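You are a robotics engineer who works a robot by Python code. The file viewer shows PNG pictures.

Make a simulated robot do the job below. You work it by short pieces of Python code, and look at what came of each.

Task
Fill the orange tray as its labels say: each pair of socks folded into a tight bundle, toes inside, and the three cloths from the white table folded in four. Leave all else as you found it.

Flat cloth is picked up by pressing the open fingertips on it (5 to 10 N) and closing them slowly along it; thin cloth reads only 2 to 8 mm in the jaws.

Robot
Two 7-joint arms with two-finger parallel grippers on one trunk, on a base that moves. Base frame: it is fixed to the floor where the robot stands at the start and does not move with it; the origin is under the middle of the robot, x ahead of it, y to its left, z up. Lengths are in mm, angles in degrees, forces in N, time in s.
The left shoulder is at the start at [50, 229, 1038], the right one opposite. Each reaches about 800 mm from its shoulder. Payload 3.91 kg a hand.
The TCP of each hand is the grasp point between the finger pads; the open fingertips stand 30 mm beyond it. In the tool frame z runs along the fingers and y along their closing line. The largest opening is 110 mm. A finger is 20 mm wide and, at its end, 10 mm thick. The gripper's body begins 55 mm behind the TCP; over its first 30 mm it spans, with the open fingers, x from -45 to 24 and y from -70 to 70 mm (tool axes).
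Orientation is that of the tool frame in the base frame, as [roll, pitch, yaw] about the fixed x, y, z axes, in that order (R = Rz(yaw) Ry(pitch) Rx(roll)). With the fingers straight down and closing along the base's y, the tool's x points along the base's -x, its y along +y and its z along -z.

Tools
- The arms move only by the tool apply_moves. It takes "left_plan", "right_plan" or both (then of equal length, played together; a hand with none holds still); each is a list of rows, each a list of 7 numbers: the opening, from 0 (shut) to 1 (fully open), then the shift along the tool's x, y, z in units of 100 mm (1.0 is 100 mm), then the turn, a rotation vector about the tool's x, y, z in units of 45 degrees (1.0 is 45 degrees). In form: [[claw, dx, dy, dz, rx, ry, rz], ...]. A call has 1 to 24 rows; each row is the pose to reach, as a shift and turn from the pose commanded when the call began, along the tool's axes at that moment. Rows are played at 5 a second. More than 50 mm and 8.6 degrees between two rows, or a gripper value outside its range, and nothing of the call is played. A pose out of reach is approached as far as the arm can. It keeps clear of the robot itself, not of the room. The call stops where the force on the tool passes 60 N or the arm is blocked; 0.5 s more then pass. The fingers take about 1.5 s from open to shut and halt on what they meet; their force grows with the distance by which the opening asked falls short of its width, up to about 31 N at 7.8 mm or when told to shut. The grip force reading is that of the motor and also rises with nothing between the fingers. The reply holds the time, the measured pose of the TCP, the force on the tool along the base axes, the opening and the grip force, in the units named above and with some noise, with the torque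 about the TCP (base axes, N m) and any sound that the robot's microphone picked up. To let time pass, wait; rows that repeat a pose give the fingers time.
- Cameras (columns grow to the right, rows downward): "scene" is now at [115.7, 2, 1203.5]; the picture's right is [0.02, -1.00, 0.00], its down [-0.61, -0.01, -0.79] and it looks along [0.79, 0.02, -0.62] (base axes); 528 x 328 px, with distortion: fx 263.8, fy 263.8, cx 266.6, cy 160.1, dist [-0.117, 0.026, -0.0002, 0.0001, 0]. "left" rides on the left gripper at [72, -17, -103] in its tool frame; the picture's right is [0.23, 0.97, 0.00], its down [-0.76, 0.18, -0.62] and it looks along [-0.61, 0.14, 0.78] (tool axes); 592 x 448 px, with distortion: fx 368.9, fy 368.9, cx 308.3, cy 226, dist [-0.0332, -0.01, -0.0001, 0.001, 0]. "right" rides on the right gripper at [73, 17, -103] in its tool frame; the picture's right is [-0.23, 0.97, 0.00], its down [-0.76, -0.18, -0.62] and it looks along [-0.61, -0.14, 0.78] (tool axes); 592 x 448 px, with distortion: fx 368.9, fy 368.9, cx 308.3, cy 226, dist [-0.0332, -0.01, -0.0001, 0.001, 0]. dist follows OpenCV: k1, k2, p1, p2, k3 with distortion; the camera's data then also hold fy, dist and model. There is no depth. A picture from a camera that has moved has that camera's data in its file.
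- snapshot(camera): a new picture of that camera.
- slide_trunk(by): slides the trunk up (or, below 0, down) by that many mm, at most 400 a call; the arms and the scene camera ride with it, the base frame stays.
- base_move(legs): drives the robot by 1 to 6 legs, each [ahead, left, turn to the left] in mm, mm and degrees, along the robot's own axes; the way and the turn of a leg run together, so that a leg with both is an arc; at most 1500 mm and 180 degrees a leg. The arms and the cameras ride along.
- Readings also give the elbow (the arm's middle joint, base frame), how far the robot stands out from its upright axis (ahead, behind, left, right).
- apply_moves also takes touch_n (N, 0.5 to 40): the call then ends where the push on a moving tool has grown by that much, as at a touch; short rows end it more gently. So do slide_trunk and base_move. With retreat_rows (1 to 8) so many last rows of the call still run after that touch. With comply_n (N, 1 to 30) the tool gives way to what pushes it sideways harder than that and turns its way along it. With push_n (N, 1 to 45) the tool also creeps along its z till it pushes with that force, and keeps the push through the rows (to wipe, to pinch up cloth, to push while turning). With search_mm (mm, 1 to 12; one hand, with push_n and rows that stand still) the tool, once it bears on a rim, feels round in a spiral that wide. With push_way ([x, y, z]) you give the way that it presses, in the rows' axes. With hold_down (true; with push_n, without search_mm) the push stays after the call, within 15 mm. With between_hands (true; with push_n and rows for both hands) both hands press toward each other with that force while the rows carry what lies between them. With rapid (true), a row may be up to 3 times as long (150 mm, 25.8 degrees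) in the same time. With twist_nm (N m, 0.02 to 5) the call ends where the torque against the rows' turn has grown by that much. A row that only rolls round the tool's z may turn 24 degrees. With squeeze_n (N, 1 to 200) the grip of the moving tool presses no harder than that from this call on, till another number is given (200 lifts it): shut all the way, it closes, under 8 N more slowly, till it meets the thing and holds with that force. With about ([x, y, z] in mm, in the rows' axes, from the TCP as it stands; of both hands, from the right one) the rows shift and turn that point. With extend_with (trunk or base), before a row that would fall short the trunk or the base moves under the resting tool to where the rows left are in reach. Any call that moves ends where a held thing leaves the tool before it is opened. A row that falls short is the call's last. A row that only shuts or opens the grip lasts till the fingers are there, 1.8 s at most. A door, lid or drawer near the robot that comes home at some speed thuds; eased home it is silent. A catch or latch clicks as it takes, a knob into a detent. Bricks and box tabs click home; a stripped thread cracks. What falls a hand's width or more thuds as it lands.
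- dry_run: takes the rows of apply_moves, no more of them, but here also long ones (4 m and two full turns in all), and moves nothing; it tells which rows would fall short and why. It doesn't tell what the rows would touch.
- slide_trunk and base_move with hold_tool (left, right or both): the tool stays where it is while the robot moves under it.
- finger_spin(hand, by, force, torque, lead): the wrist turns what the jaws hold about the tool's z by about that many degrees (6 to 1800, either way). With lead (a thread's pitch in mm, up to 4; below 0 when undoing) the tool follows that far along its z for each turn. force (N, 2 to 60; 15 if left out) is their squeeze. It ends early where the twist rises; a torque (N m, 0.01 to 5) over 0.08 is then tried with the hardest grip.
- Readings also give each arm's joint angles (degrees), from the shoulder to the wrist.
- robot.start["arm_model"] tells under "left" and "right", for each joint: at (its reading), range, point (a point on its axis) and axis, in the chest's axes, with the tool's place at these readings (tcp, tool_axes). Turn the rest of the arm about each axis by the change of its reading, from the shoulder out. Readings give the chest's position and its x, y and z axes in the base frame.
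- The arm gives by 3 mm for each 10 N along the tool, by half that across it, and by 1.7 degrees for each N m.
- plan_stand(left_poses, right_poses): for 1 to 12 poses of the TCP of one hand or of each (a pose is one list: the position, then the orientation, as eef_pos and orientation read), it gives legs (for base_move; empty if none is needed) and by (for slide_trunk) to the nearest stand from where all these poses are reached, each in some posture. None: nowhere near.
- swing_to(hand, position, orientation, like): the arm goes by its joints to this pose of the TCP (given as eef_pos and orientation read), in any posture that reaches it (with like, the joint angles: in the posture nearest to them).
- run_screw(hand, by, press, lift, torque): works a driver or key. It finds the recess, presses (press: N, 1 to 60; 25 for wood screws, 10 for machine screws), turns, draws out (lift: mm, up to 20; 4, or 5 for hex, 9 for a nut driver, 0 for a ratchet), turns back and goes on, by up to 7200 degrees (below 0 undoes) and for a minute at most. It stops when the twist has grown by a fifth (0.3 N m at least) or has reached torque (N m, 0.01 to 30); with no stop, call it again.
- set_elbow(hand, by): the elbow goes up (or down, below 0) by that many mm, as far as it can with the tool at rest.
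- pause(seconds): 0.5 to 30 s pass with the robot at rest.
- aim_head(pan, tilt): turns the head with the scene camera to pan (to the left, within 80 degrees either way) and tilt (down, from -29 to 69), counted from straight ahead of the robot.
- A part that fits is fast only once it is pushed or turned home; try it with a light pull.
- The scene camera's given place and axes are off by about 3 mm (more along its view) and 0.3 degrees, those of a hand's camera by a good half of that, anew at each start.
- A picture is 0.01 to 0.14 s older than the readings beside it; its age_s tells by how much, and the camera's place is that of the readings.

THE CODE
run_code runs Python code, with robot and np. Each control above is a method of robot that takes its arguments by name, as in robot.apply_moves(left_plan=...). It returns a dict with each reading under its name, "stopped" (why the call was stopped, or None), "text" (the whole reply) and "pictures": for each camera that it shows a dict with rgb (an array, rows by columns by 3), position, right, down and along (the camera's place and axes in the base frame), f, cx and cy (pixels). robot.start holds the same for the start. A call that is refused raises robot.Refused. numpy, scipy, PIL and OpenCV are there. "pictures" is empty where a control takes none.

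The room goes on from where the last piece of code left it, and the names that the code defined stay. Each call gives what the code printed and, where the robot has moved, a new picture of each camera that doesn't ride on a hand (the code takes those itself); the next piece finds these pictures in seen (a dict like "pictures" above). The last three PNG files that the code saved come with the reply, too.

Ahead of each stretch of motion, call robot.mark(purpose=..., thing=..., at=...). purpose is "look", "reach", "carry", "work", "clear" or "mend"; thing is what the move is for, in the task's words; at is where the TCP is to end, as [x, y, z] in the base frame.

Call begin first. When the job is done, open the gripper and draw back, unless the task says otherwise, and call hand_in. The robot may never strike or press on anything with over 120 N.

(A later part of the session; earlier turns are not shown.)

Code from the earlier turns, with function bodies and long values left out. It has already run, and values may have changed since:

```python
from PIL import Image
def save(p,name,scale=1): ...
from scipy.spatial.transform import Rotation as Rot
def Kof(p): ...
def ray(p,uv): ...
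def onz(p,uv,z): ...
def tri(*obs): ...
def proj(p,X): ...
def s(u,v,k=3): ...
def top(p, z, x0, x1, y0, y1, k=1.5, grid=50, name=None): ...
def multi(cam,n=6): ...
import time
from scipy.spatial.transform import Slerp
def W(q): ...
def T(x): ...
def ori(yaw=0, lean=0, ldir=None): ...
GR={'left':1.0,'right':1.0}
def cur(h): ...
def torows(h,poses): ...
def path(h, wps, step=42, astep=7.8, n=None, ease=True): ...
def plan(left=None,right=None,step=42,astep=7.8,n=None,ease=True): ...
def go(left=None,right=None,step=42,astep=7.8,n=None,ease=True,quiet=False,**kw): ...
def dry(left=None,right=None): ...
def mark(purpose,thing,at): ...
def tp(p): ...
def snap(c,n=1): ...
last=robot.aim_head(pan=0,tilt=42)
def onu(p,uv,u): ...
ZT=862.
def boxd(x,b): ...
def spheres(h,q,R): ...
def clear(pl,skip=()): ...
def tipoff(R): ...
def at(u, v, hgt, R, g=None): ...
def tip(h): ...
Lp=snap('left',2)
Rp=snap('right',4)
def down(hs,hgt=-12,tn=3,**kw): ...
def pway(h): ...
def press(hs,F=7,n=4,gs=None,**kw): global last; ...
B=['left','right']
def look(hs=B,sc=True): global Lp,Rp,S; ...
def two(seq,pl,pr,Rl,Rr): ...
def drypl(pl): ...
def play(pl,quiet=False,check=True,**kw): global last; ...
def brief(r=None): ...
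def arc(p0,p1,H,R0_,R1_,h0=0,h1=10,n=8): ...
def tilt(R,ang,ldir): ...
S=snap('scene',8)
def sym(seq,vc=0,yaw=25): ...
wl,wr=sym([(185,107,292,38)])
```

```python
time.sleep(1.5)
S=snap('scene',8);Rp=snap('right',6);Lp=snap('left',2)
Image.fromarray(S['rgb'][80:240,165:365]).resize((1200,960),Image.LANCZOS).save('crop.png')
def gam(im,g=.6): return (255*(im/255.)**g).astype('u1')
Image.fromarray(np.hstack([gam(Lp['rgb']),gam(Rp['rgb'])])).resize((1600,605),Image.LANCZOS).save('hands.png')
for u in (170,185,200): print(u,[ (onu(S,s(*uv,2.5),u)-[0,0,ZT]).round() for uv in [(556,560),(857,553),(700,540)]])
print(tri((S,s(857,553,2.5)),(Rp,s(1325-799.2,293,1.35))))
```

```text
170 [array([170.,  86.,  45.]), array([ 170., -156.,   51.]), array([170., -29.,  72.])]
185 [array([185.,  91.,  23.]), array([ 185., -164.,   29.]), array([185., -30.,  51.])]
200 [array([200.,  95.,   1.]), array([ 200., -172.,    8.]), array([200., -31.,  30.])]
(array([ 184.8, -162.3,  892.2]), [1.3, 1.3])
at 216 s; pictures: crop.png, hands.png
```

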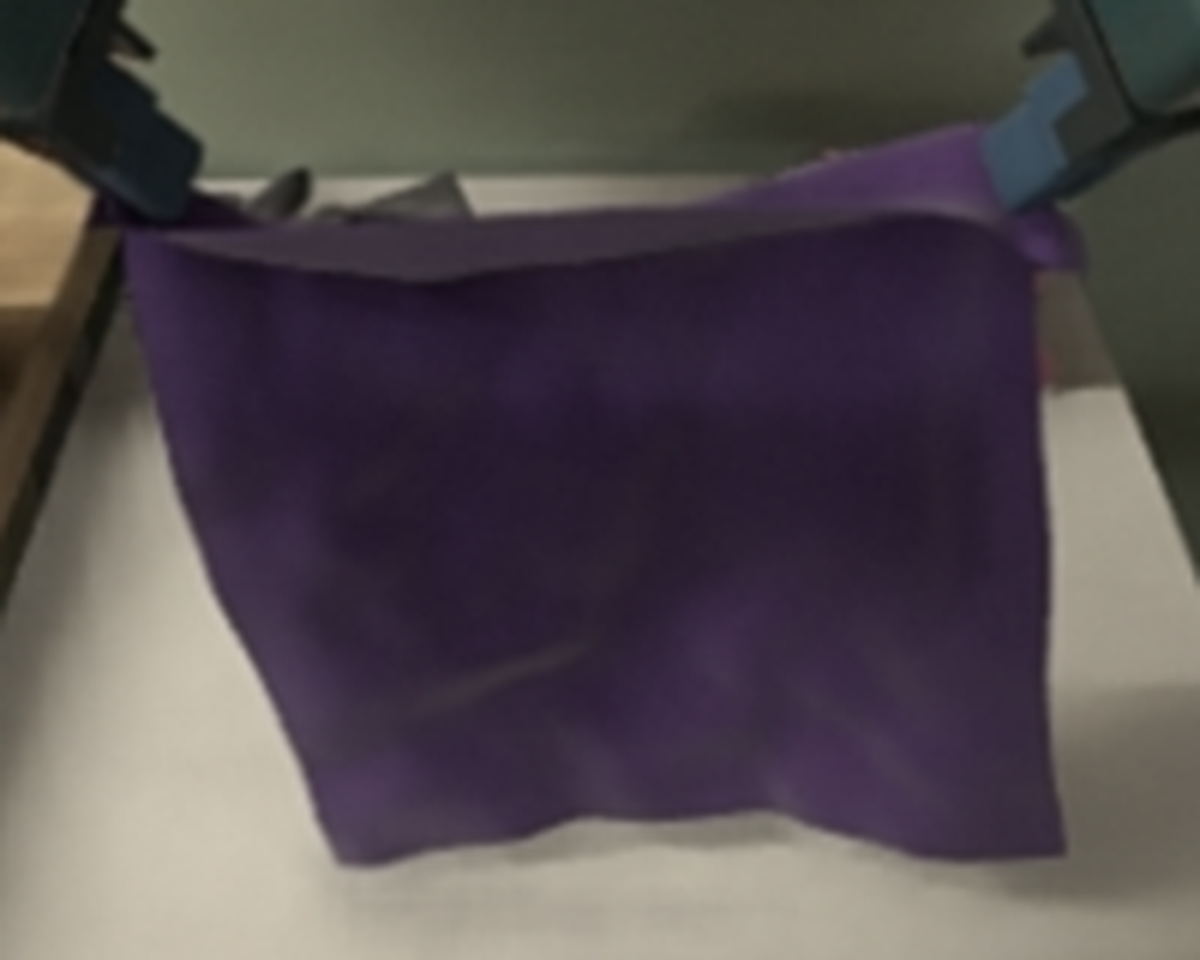

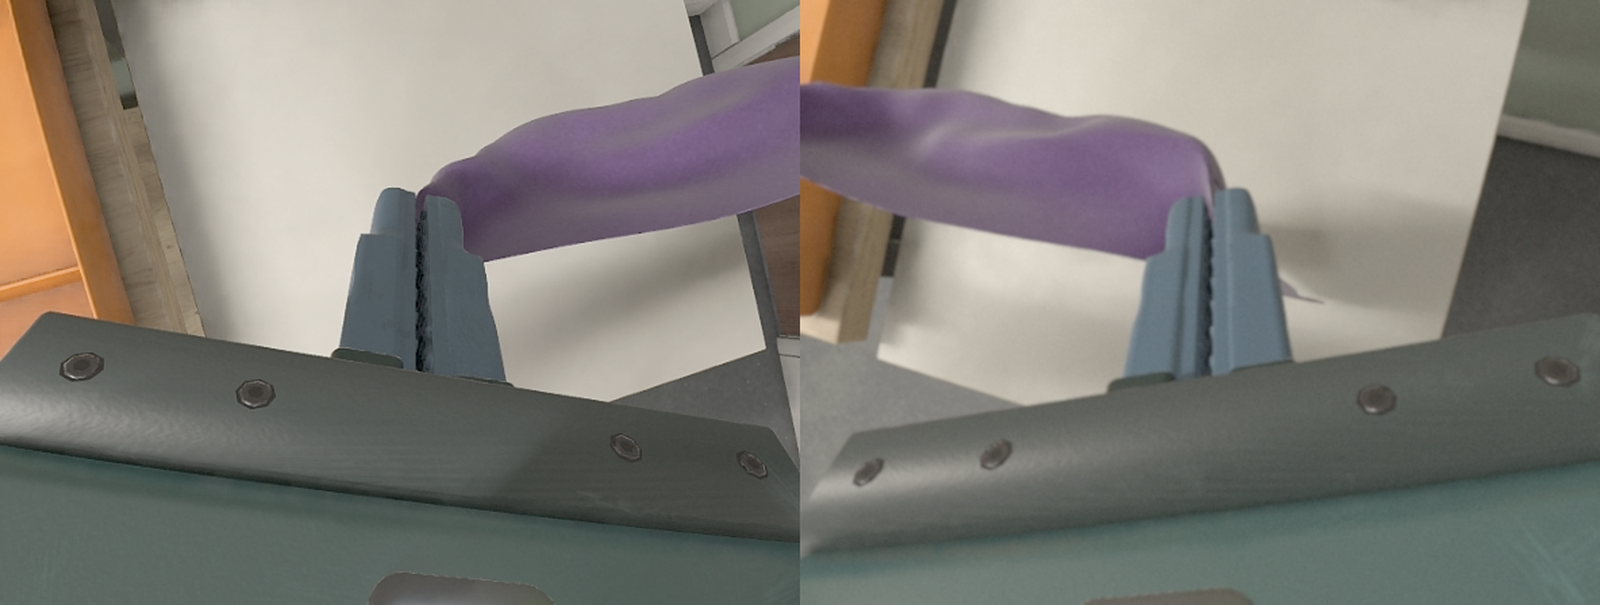

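```python
seq=[(180,268),(200,240),(260,188),(335,128)]
wl=[at(u,118,h,ori(-25,40)) for u,h in seq];wr=[at(u,-97,h-8,ori(25,40)) for u,h in seq]
print(clear(plan(wl,wr)))
mark('work','fold the purple cloth in half',wl[-1][0])
go(wl,wr,step=16)
look(sc=False)
top(S,863,100,460,-260,260,k=2.2,grid=20,name='top.png');
```

```text
{'l:shelf': (46, 6), 'r:shelf': (49, 6)}
t 219.5 stopped: None
  left tip [334.2 117.8 127.9] F [-0.3, -0.3, -0.6] w 1.9 g 31.2 q [94, 43, -101, 102, -117, 50, 47] elb [  45.  422. 1207.]
  right tip [334.5 -96.4 119.2] F [1.1, -0.4, 0.1] w 1.5 g 31.3 q [104, 35, -116, 100, -115, 42, 55] elb [  57. -393. 1250.]
at 220 s; pictures: scene, hands.png, top.png
```

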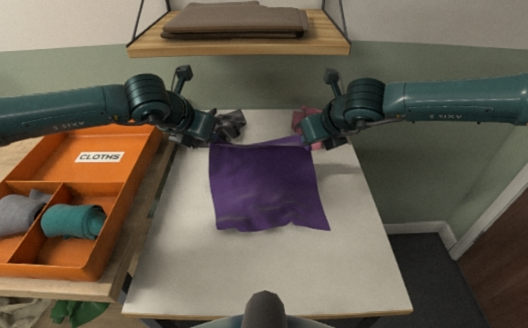

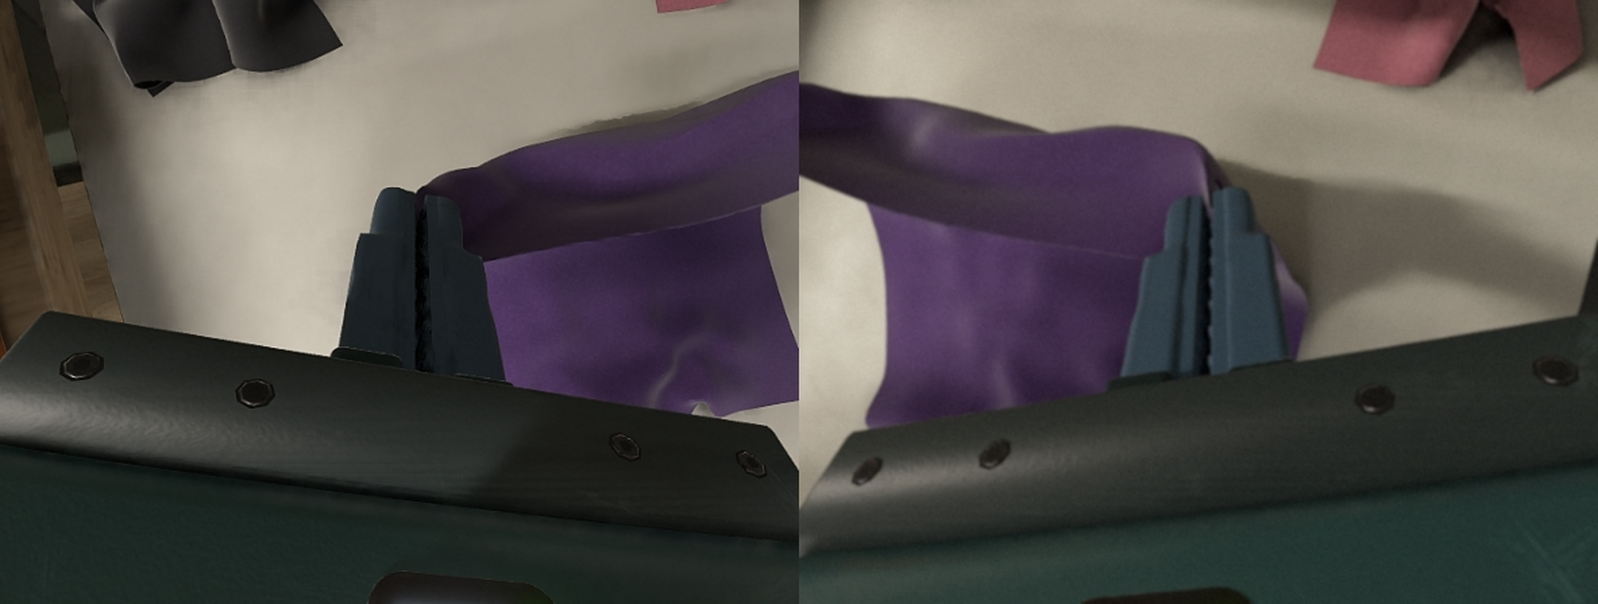

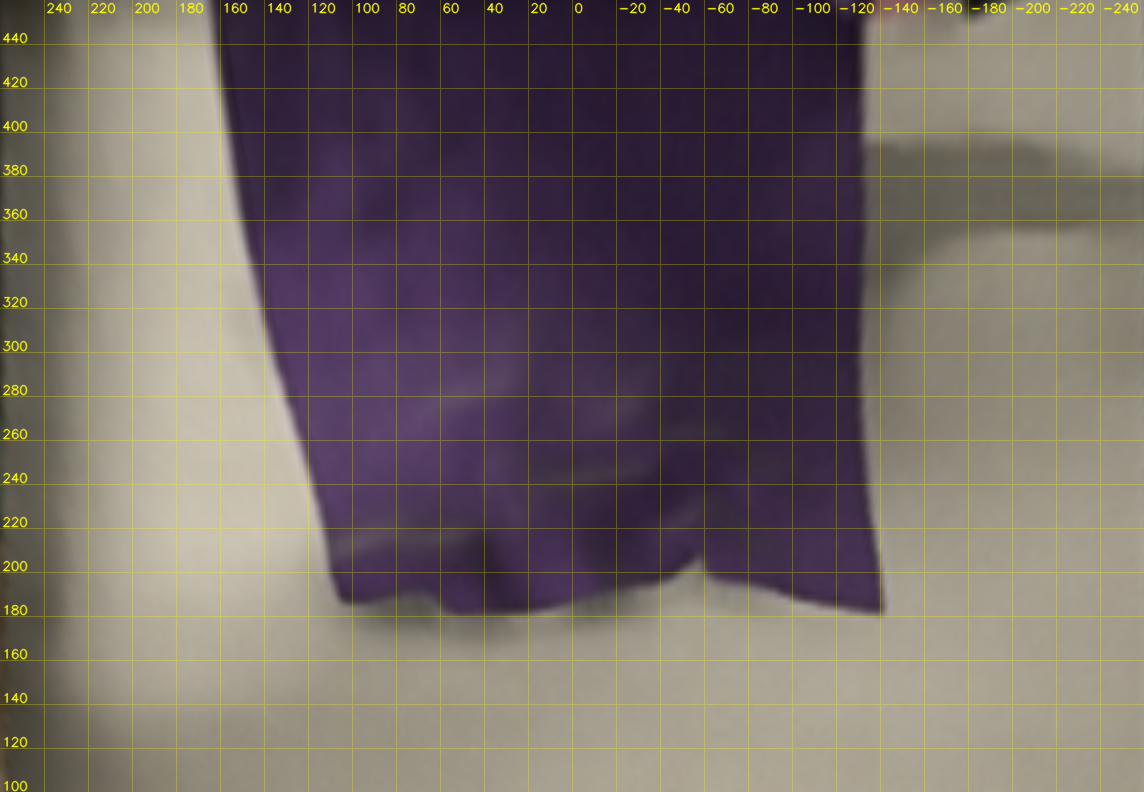

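```python
S=snap('scene',10)
a=Image.fromarray(gam(S['rgb'][130:245,195:345])).resize((1350,1035),Image.LANCZOS);a.save('crop.png')
q=dict(Rp);q['rgb']=gam(Rp['rgb']);a=top(q,864,140,400,-180,200,k=2.2,grid=20)
q=dict(Lp);q['rgb']=gam(Lp['rgb']);b=top(q,864,140,400,-180,200,k=2.2,grid=20)
Image.fromarray(np.hstack([a,b])).save('top.png')
```

```text
at 220 s; pictures: crop.png, top.png
```

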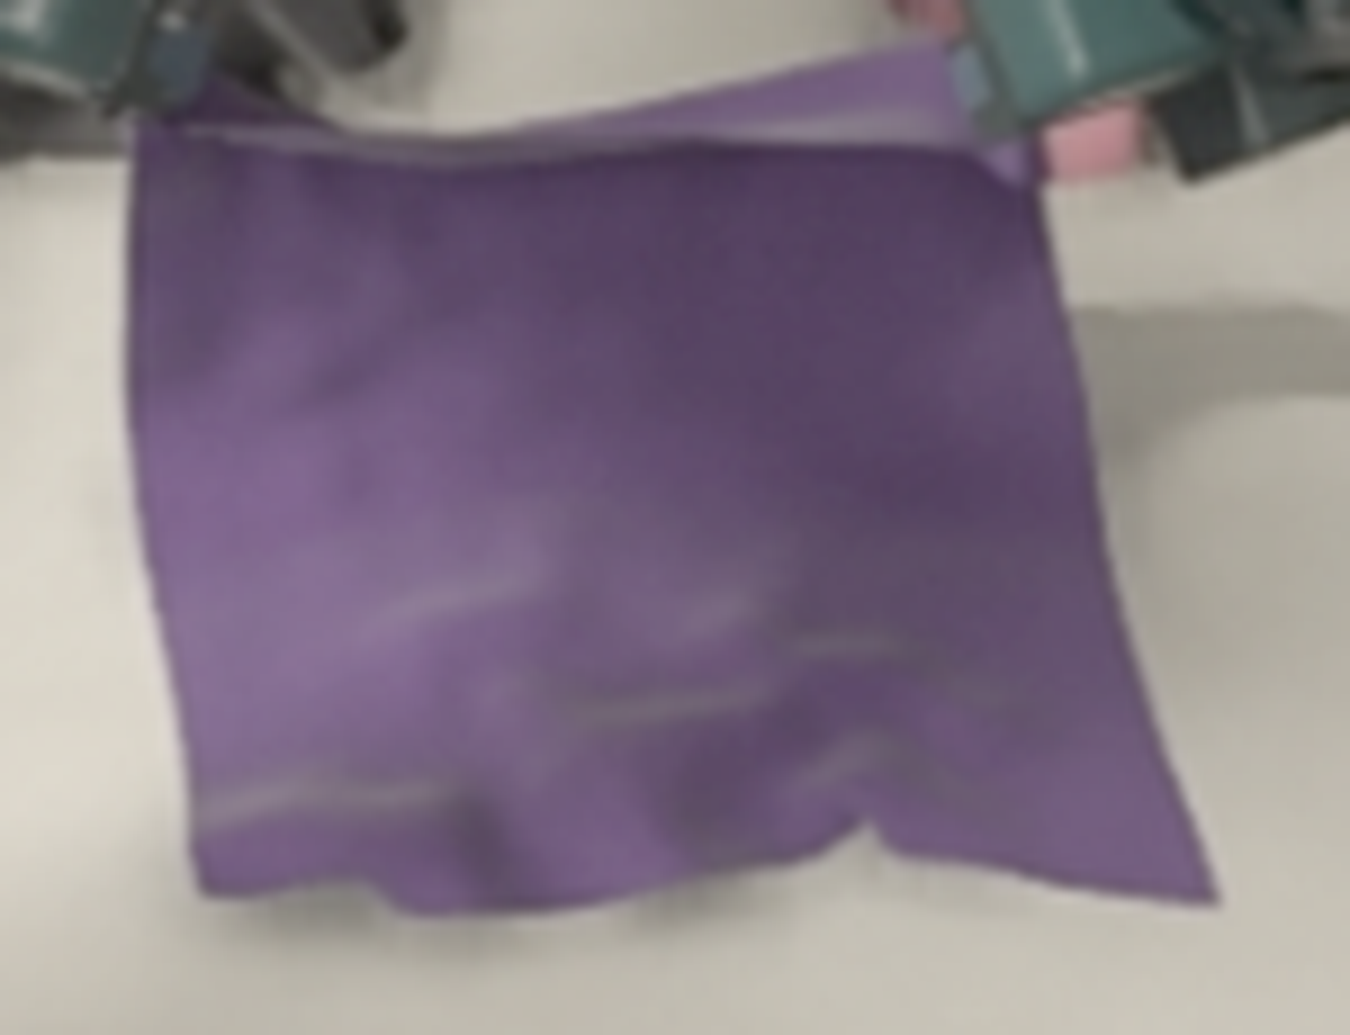

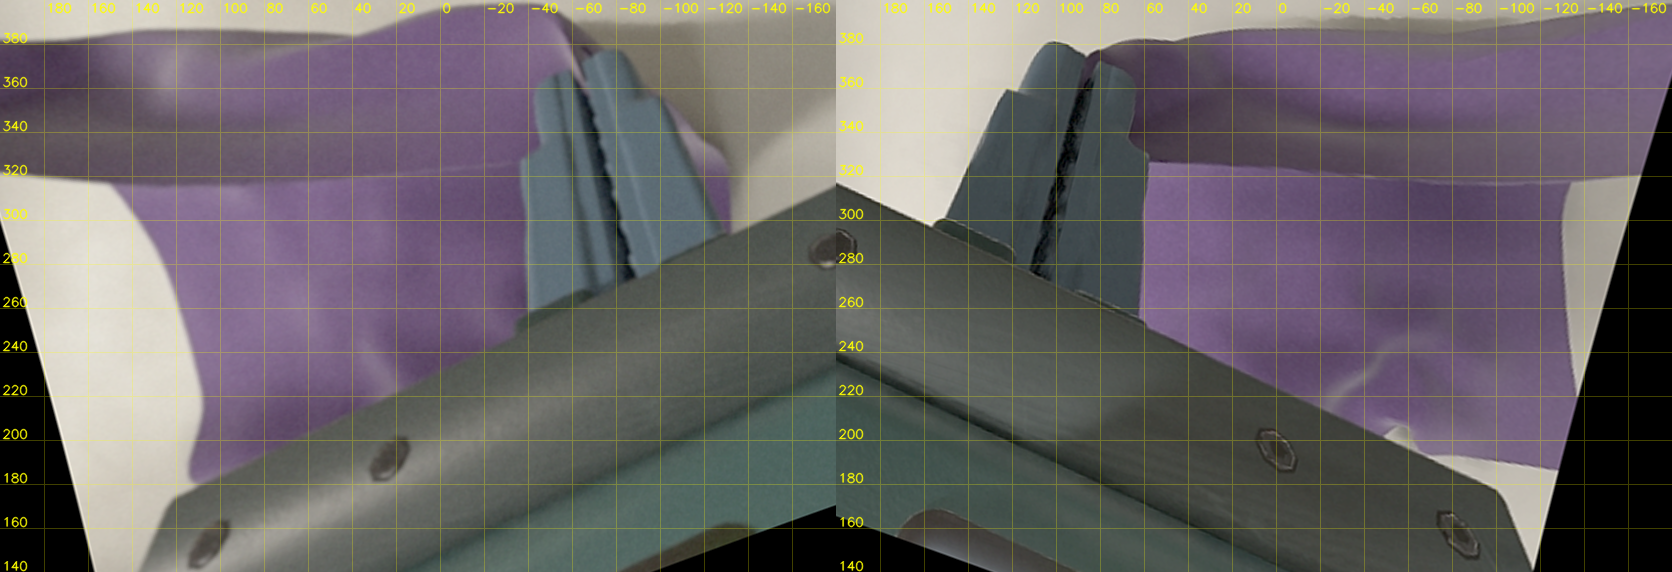

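```python
wl=[at(385,122,100,ori(-25,44)),at(435,126,72,ori(-25,45))];wr=[at(385,-92,100,ori(25,44)),at(435,-88,72,ori(25,45))]
print(clear(plan(wl,wr)))
go(wl,wr,step=16)
S=snap('scene',8)
q=dict(S);q['rgb']=gam(S['rgb']);top(q,863,100,460,-260,260,k=2.2,grid=20,name='top.png');
```

```text
{'l:shelf': (31, 1), 'l:tray': (65, 3), 'r:shelf': (31, 1)}
t 221.8 stopped: None
  left tip [435.2 126.3  72.1] F [-0.2, -0.1, -0.7] w 1.9 g 30.5 q [85, 32, -102, 75, -114, 35, 33] elb [  76.  375. 1171.]
  right tip [435.4 -87.8  71.6] F [1.2, -0.5, 0.1] w 1.5 g 31.1 q [93, 23, -115, 72, -111, 28, 44] elb [  90. -338. 1204.]
at 222 s; pictures: scene, top.png
```

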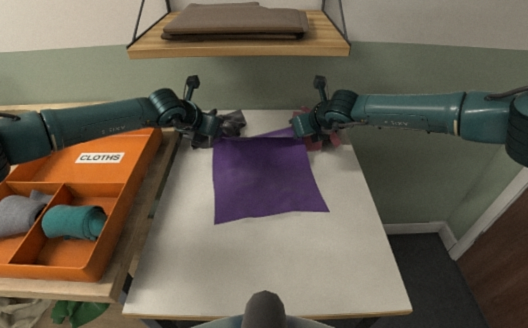

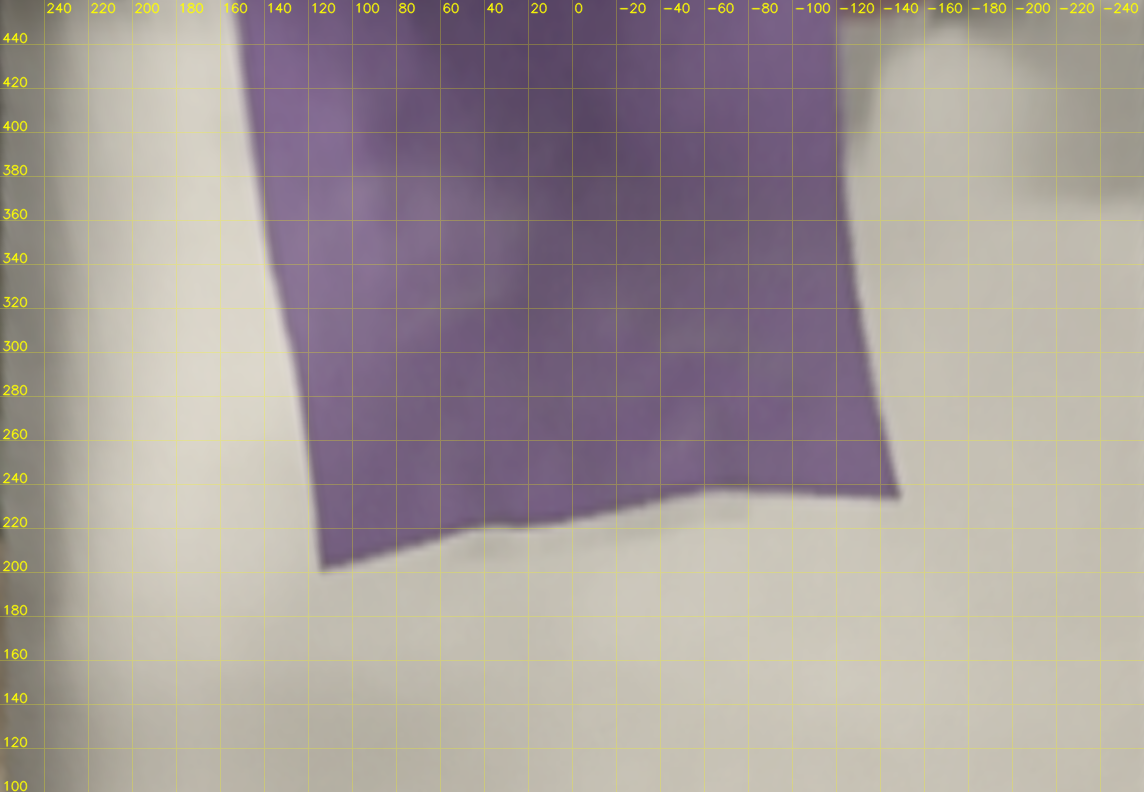

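```python
def foldback(pl,pr,Rl,Rr,H=102,h1=22,n=8):
    out=[]
    for h,p1,R1 in (('left',pl,Rl),('right',pr,Rr)):
        t0=tip(h); sl=Slerp([0,1],Rot.concatenate([cur(h)[1],R1])); w=[]
        a0=np.arcsin(min(t0[2]/H,1)); a1=np.pi-np.arcsin(h1/H)
        for t in np.linspace(0,1,n+1)[1:]:
            a=a0+(a1-a0)*t; f=(np.cos(a0)-np.cos(a))/(np.cos(a0)-np.cos(a1)); f=.75*f+.25*t
            p=t0[:2]*(1-f)+np.array(p1)*f; w.append(at(p[0],p[1],H*np.sin(a),sl(t)))
        out.append(w)
    return out
RL=ori(-18,40);RR=ori(32,40)
wl,wr=foldback((226,90),(252,-123),RL,RR)
print(clear(plan(wl,wr)))
go(wl,wr,step=18)
look(sc=False)
def tops(x0,x1,y0,y1,z=864,k=2.2,cams='SLR',g=.65,name='top.png'):
    ims=[]
    for c in cams:
        q=dict({'S':S,'L':Lp,'R':Rp}[c]);q['rgb']=gam(q['rgb'],g);ims.append(top(q,z,x0,x1,y0,y1,k=k,grid=20))
    Image.fromarray(np.vstack(ims) if (y1-y0)>1.2*(x1-x0) else np.hstack(ims)).save(name)
tops(170,420,-220,200,cams='SLR',k=1.9)
```

```text
{'l:shelf': (34, 1), 'l:table': (67, 6), 'r:shelf': (31, 1), 'r:table': (67, 6)}
t 225.4 stopped: None
  left tip [226.5  89.2  21.1] F [-0.1, 0.1, -0.6] w 1.9 g 30.9 q [78, 41, -105, 120, -151, 63, 81] elb [  44.  415. 1140.]
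  right tip [ 251.8 -123.5   23.2] F [1.0, -0.4, 0.1] w 1.5 g 31.1 q [92, 46, -120, 114, -141, 38, 64] elb [  27. -440. 1194.]
at 225 s; pictures: scene, hands.png, top.png
```

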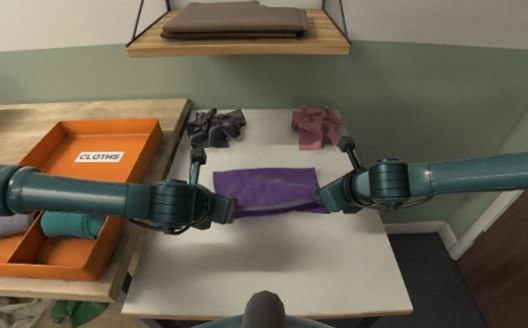

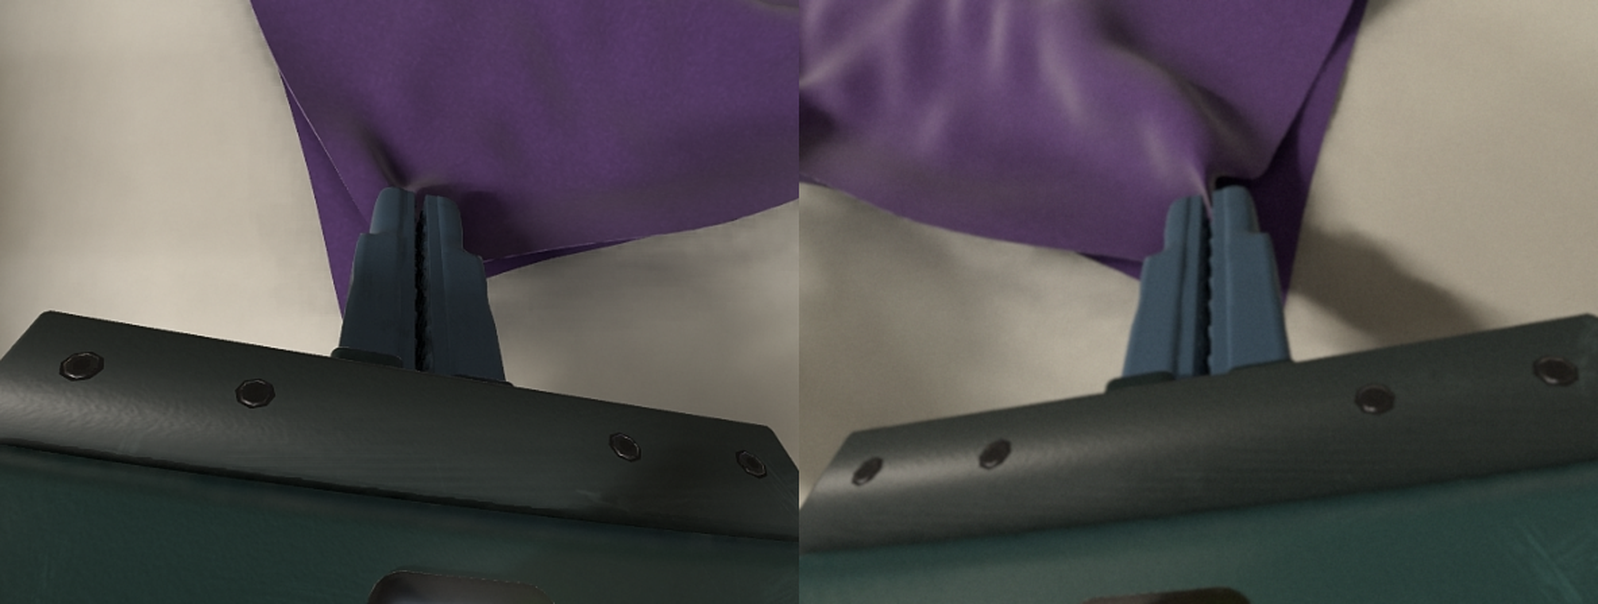

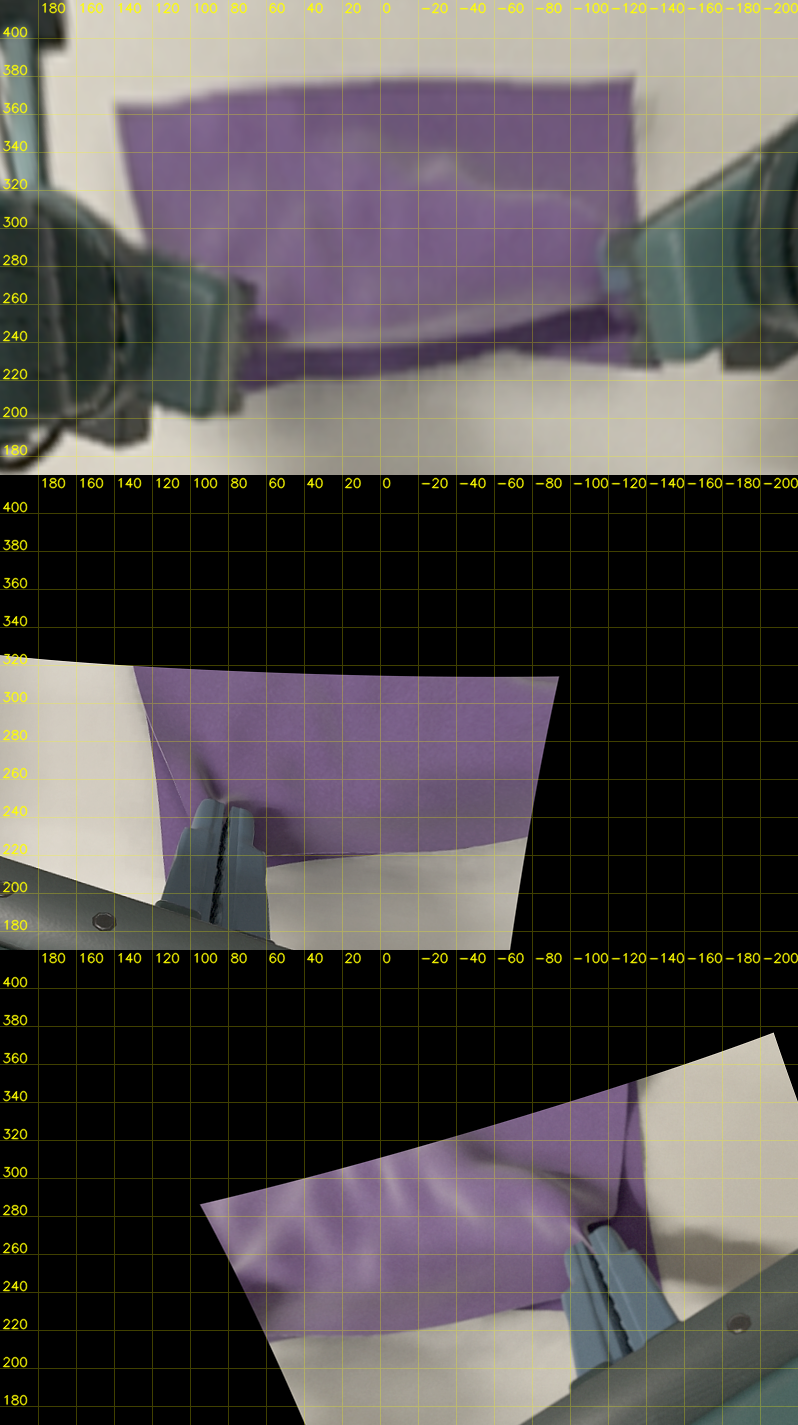

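```python
go([at(219,90,4,RL)],[at(243,-124,4,RR)],step=8,quiet=True)
mark('clear','purple cloth',at(219,90,80,RL)[0])
go([(None,None,.27)],[(None,None,.27)],n=1,quiet=True)
go([at(215,92,30,RL),at(250,135,110,ori(-55,32))],[at(239,-126,30,RR),at(275,-150,110,ori(60,32))],step=30)
look(sc=False)
tops(170,420,-220,200,cams='SLR',k=1.9)
```

```text
t 229.3 stopped: None
  left tip [250.4 135.2 109.8] F [-0.2, 0.1, -0.7] w 30.0 g 0.0 q [99, 52, -107, 109, -89, 47, 2] elb [   9.  460. 1221.]
  right tip [ 275.5 -149.7  109.8] F [0.4, -0.6, -0.1] w 29.6 g 0.0 q [105, 47, -116, 100, -74, 43, -16] elb [  15. -447. 1244.]
at 229 s; pictures: scene, hands.png, top.png
```

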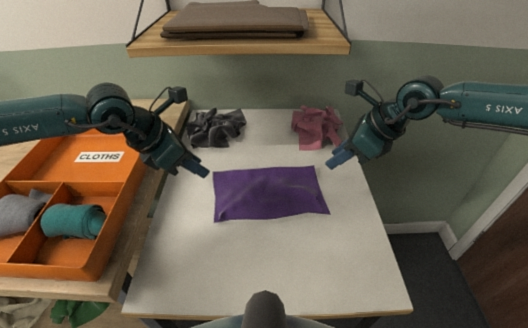

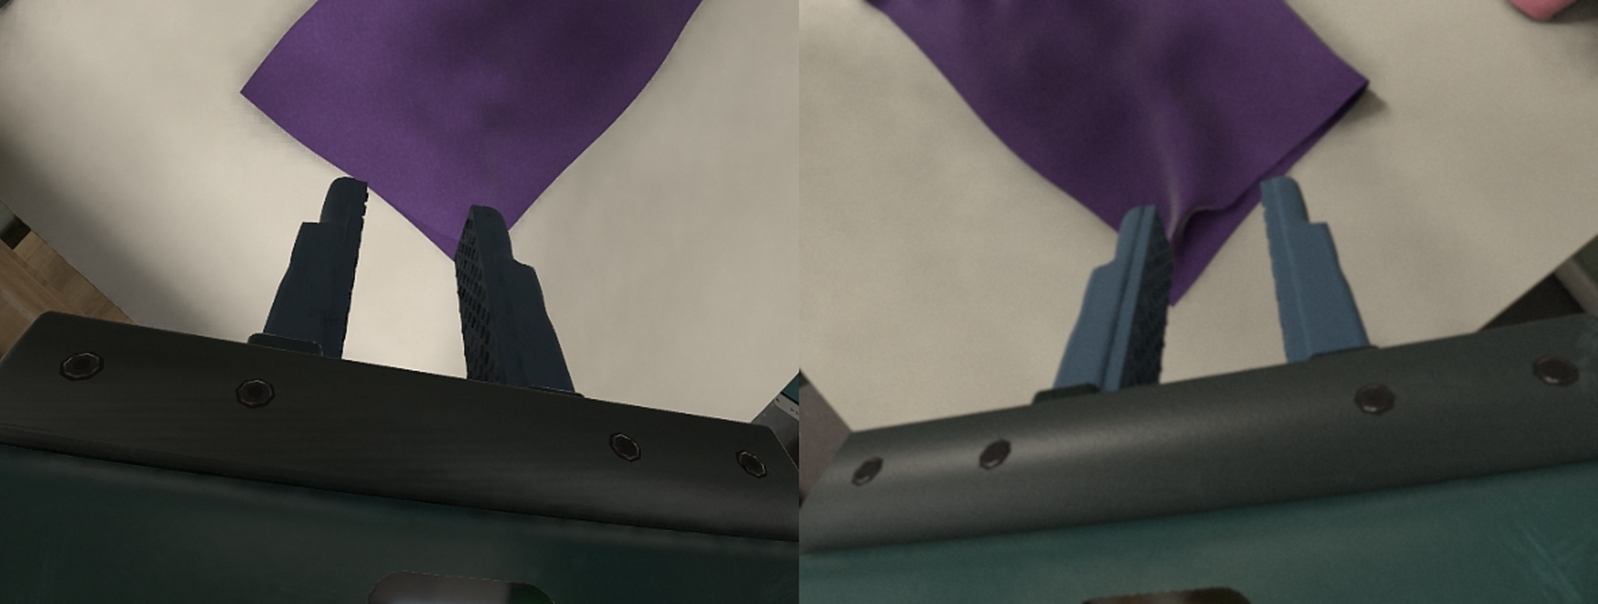

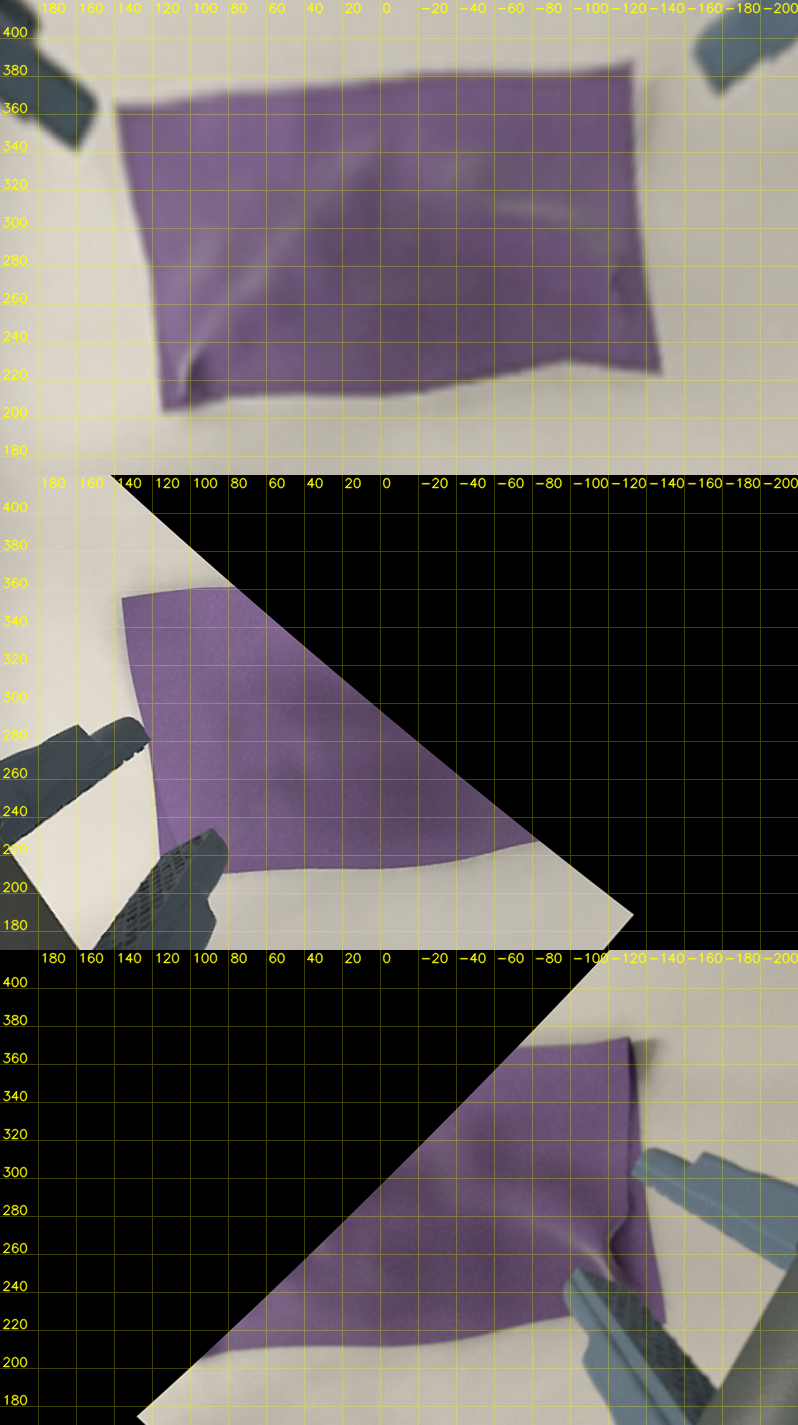

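```python
def spine(N,F,hN,hF=None,lN=30,lF=12,rN=0,rF=0,g=None):
    a=np.degrees(np.arctan2(F[1]-N[1],F[0]-N[0])); hF=hN if hF is None else hF
    RN=tilt(ori(180+a,lN,a),rN,a+90); RF=tilt(ori(a,lF),rF,a-90)
    return at(F[0],F[1],hF,RF,g),at(N[0],N[1],hN,RN,g)
N=(224,-15);F=(346,0.3)
l1,r1=spine(N,F,35,g=.28);l2,r2=spine(N,F,12,g=.28);l3,r3=spine(N,F,-2)
wl=[at(320,70,65,ori(-15,18),.28),l1,l2];wr=[at(235,-110,85,ori(125,12,60),.28),r1,r2]
pl=plan(wl,wr);print(clear(pl),len(pl['left']));print(drypl(pl))
l4,r4=spine((160,-8),(282,-8),190,rF=15,rN=10)
dry(wl+[l3,l4],wr+[r3,r4])
```

```text
{'l:shelf': (47, 17), 'r:table': (67, 19), 'hands': (7, 13)} 20
every row is in reach
every row is in reach
at 229 s; pictures: scene
```

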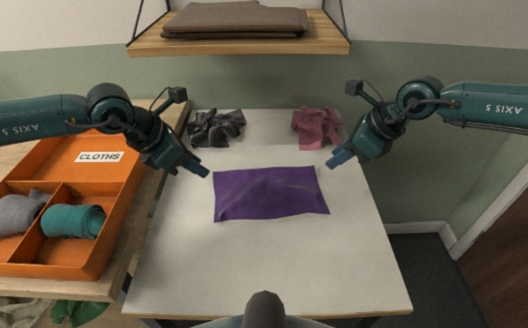

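```python
def spheres(h,q,R):
    sy=-17 if h=='left' else 17
    Ls=[([72,sy,-103],26),([0,0,-190],52),([0,0,-140],48),([-3,48,-75],32),([-3,-48,-75],32),([0,45,-105],35),([0,-45,-105],35),([-26,0,-72],27),([0,0,-20],16),([0,0,15],14)]
    return [(q+R.apply(c),r) for c,r in Ls]
wl=[at(315,110,70,ori(-25,20),.28),at(342,45,50,ori(5,12),.28),l1,l2]
wr=[at(235,-135,85,ori(125,14,55),.28),at(215,-70,55,ori(182,28,5),.28),r1,r2]
pl=plan(wl,wr);print(clear(pl),len(pl['left']));print(drypl(pl))
print(clear({'left':[l3],'right':[r3]}),clear({'left':[l4],'right':[r4]}))
```

```text
{'l:shelf': (43, 16), 'l:table': (14, 19), 'r:table': (15, 19), 'hands': (52, 19)} 20
every row is in reach
{'l:shelf': (68, 0), 'l:table': (0, 0), 'r:table': (1, 0), 'hands': (52, 0)} {'l:shelf': (33, 0), 'hands': (60, 0)}
at 229 s; pictures: scene
```

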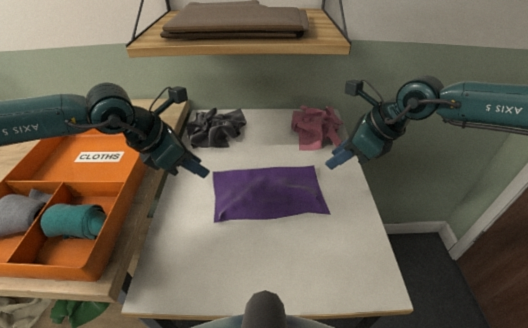

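```python
def press(hs,F=7,gs=(1,1,1,1,.5,0,0),way=None,**kw):
    global last
    a={h+'_plan':[[float(g*GR[h]),0,0,0,0,0,0] for g in gs] for h in hs}
    if way is None: way=np.mean([pway(h) for h in hs],0); way=[float(x) for x in way/np.linalg.norm(way)]
    last=robot.apply_moves(**a,push_n=F,push_way=way,**kw)
    for h in hs: GR[h]*=gs[-1]
    brief()
mark('reach','middle line of the purple cloth',l3[0])
play(pl,quiet=True)
down(B,quiet=True);print(tip('left'),tip('right'))
press(B,F=8,gs=[1,1,1,1,1,.5,0,0])
look(sc=False)
```

```text
[3.45696529e+02 1.03103891e-02 4.19549936e+00] [223.25812412 -15.89499218   2.71939617]
t 242.0 stopped: None
  left tip [349.   -1.8  -1. ] F [-0.4, -1.6, 7.7] w 1.9 g 12.0 q [86, -1, -111, 49, -90, 65, 61] elb [ 111.  201. 1166.]
  right tip [226.8 -14.5  -0.3] F [0.7, 0.5, 8.6] w 1.5 g 26.7 q [99, 10, -127, 104, -126, 55, -75] elb [ 105. -269. 1234.]
at 242 s; pictures: scene, hands.png
```

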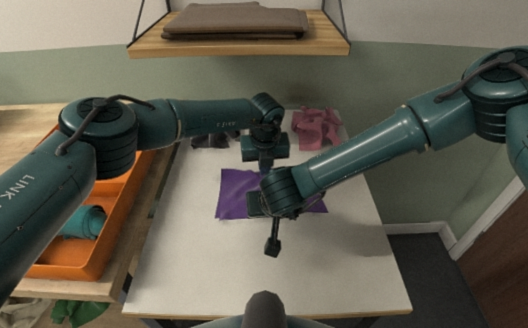

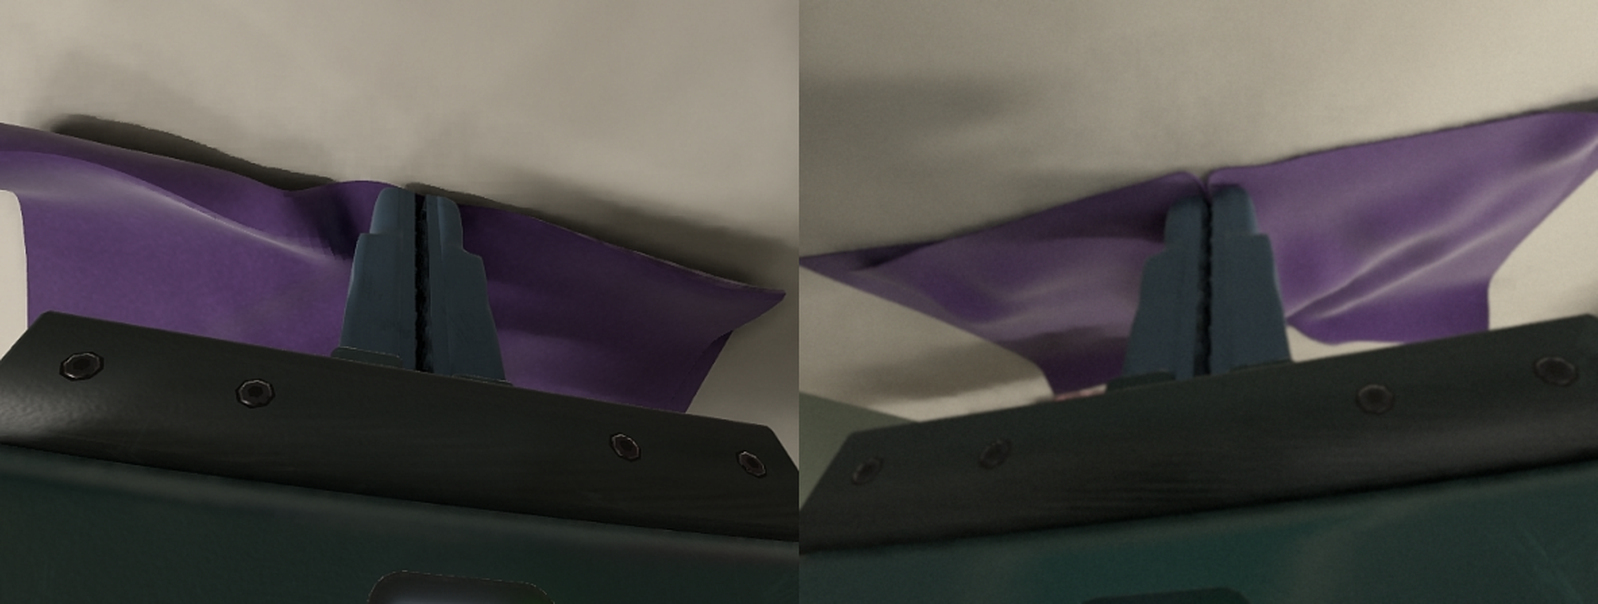

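```python
N=(227,-14.5);F=(349,-1)
l,r_=spine((222,-14),(344,-1),40)
mark('carry','purple cloth, folded in four, to the CLOTHS compartment',at(380,452,50,l[1])[0])
go([l],[r_],step=14)
look(sc=False)
Image.fromarray(np.hstack([gam(Lp['rgb']),gam(Rp['rgb'])])).resize((1600,605),Image.LANCZOS).save('hands.png')
Image.fromarray(gam(S['rgb'][130:245,195:345])).resize((1050,805),Image.LANCZOS).save('crop.png')
```

```text
t 243.7 stopped: None
  left tip [3.449e+02 3.000e-01 3.510e+01] F [-0.2, -0.1, -0.3] w 1.9 g 12.1 q [90, 1, -109, 53, -89, 69, 61] elb [ 113.  210. 1189.]
  right tip [222.4 -14.4  35.2] F [1.0, -0.1, 0.0] w 1.5 g 27.2 q [104, 11, -124, 107, -120, 58, -77] elb [  99. -274. 1259.]
at 244 s; pictures: scene, hands.png, crop.png
```

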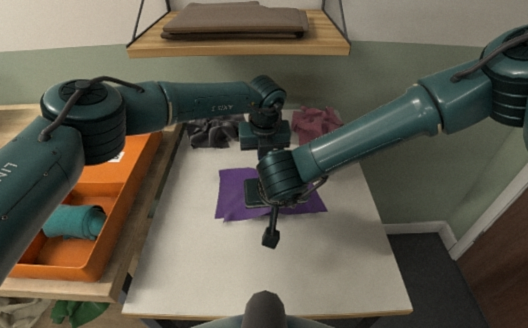

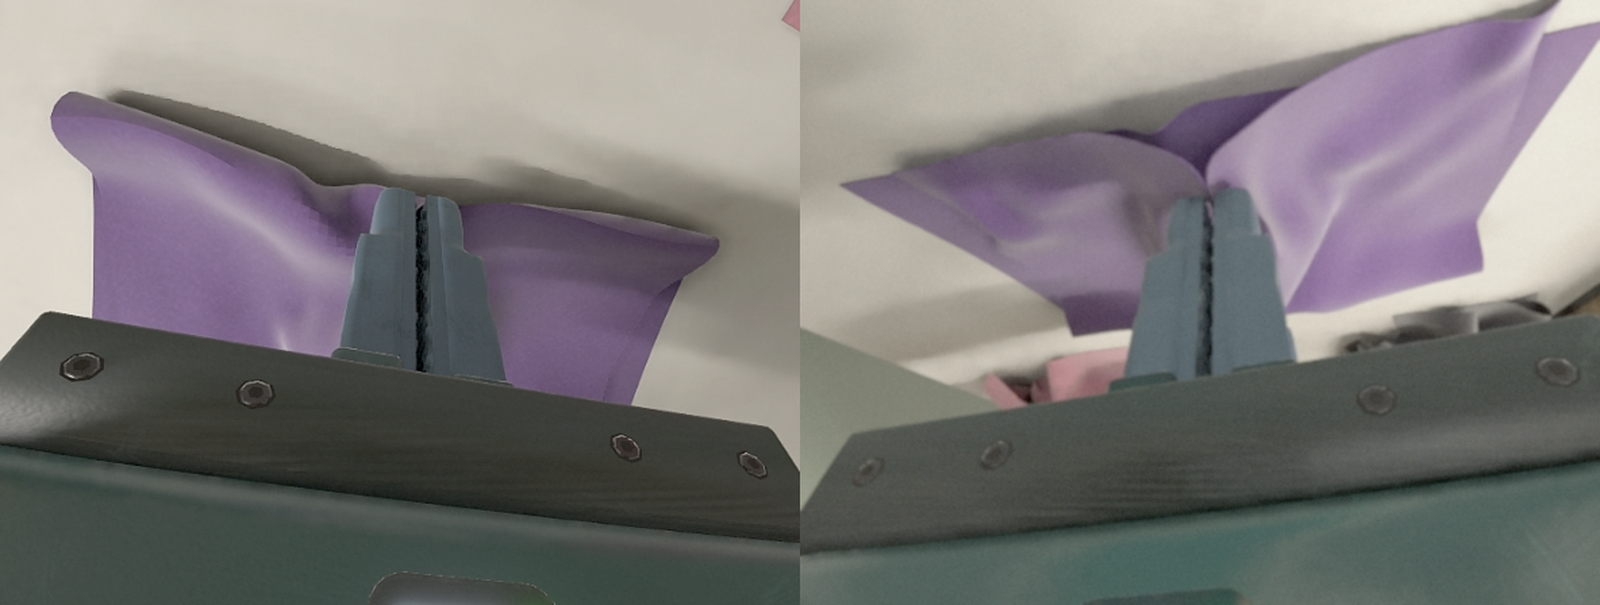

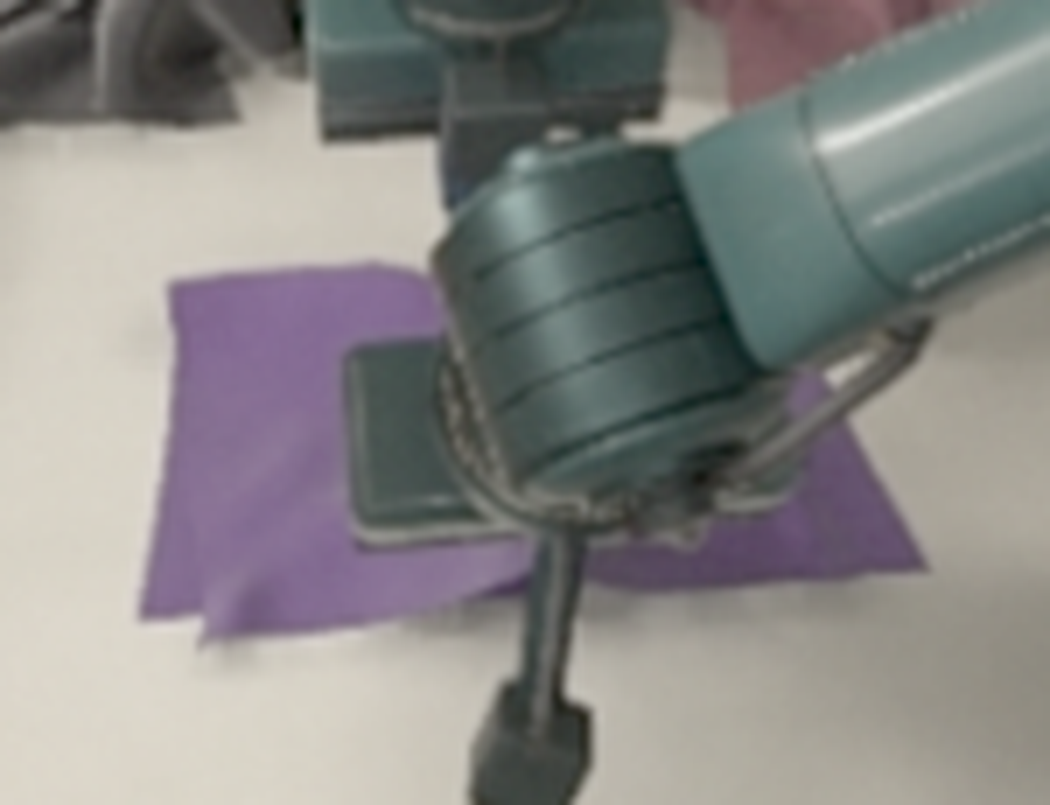

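```python
mark('mend','middle line of the purple cloth',at(243,-13,0,cur('right')[1])[0])
l,r_=spine(N,F,1.5,hF=3)
go([l],[r_],step=12,quiet=True)
last=robot.apply_moves(right_plan=[[g,0,0,0,0,0,0] for g in (0,0,.29)],push_n=3,push_way=pway('right'));GR['right']=.29;brief()
RN=cur('right')[1]
go(None,[at(229,-14,9,RN),at(243,-12.5,9,RN)],step=10,quiet=True)
look(['right'],sc=False)
Image.fromarray(gam(Rp['rgb'])).resize((1184,896),Image.LANCZOS).save('hands.png')
tops(170,330,-200,180,cams='R',k=3)
```

```text
t 246.5 stopped: None
  left tip [349.1  -0.9   2.2] F [-0.4, -0.1, -0.2] w 1.9 g 11.9 q [86, -1, -110, 49, -90, 66, 60] elb [ 111.  200. 1169.]
  right tip [ 2.265e+02 -1.450e+01  1.000e-01] F [1.1, 0.1, 1.1] w 31.5 g 0.0 q [99, 10, -127, 104, -125, 56, -75] elb [ 105. -268. 1233.]
at 248 s; pictures: scene, hands.png, top.png
```

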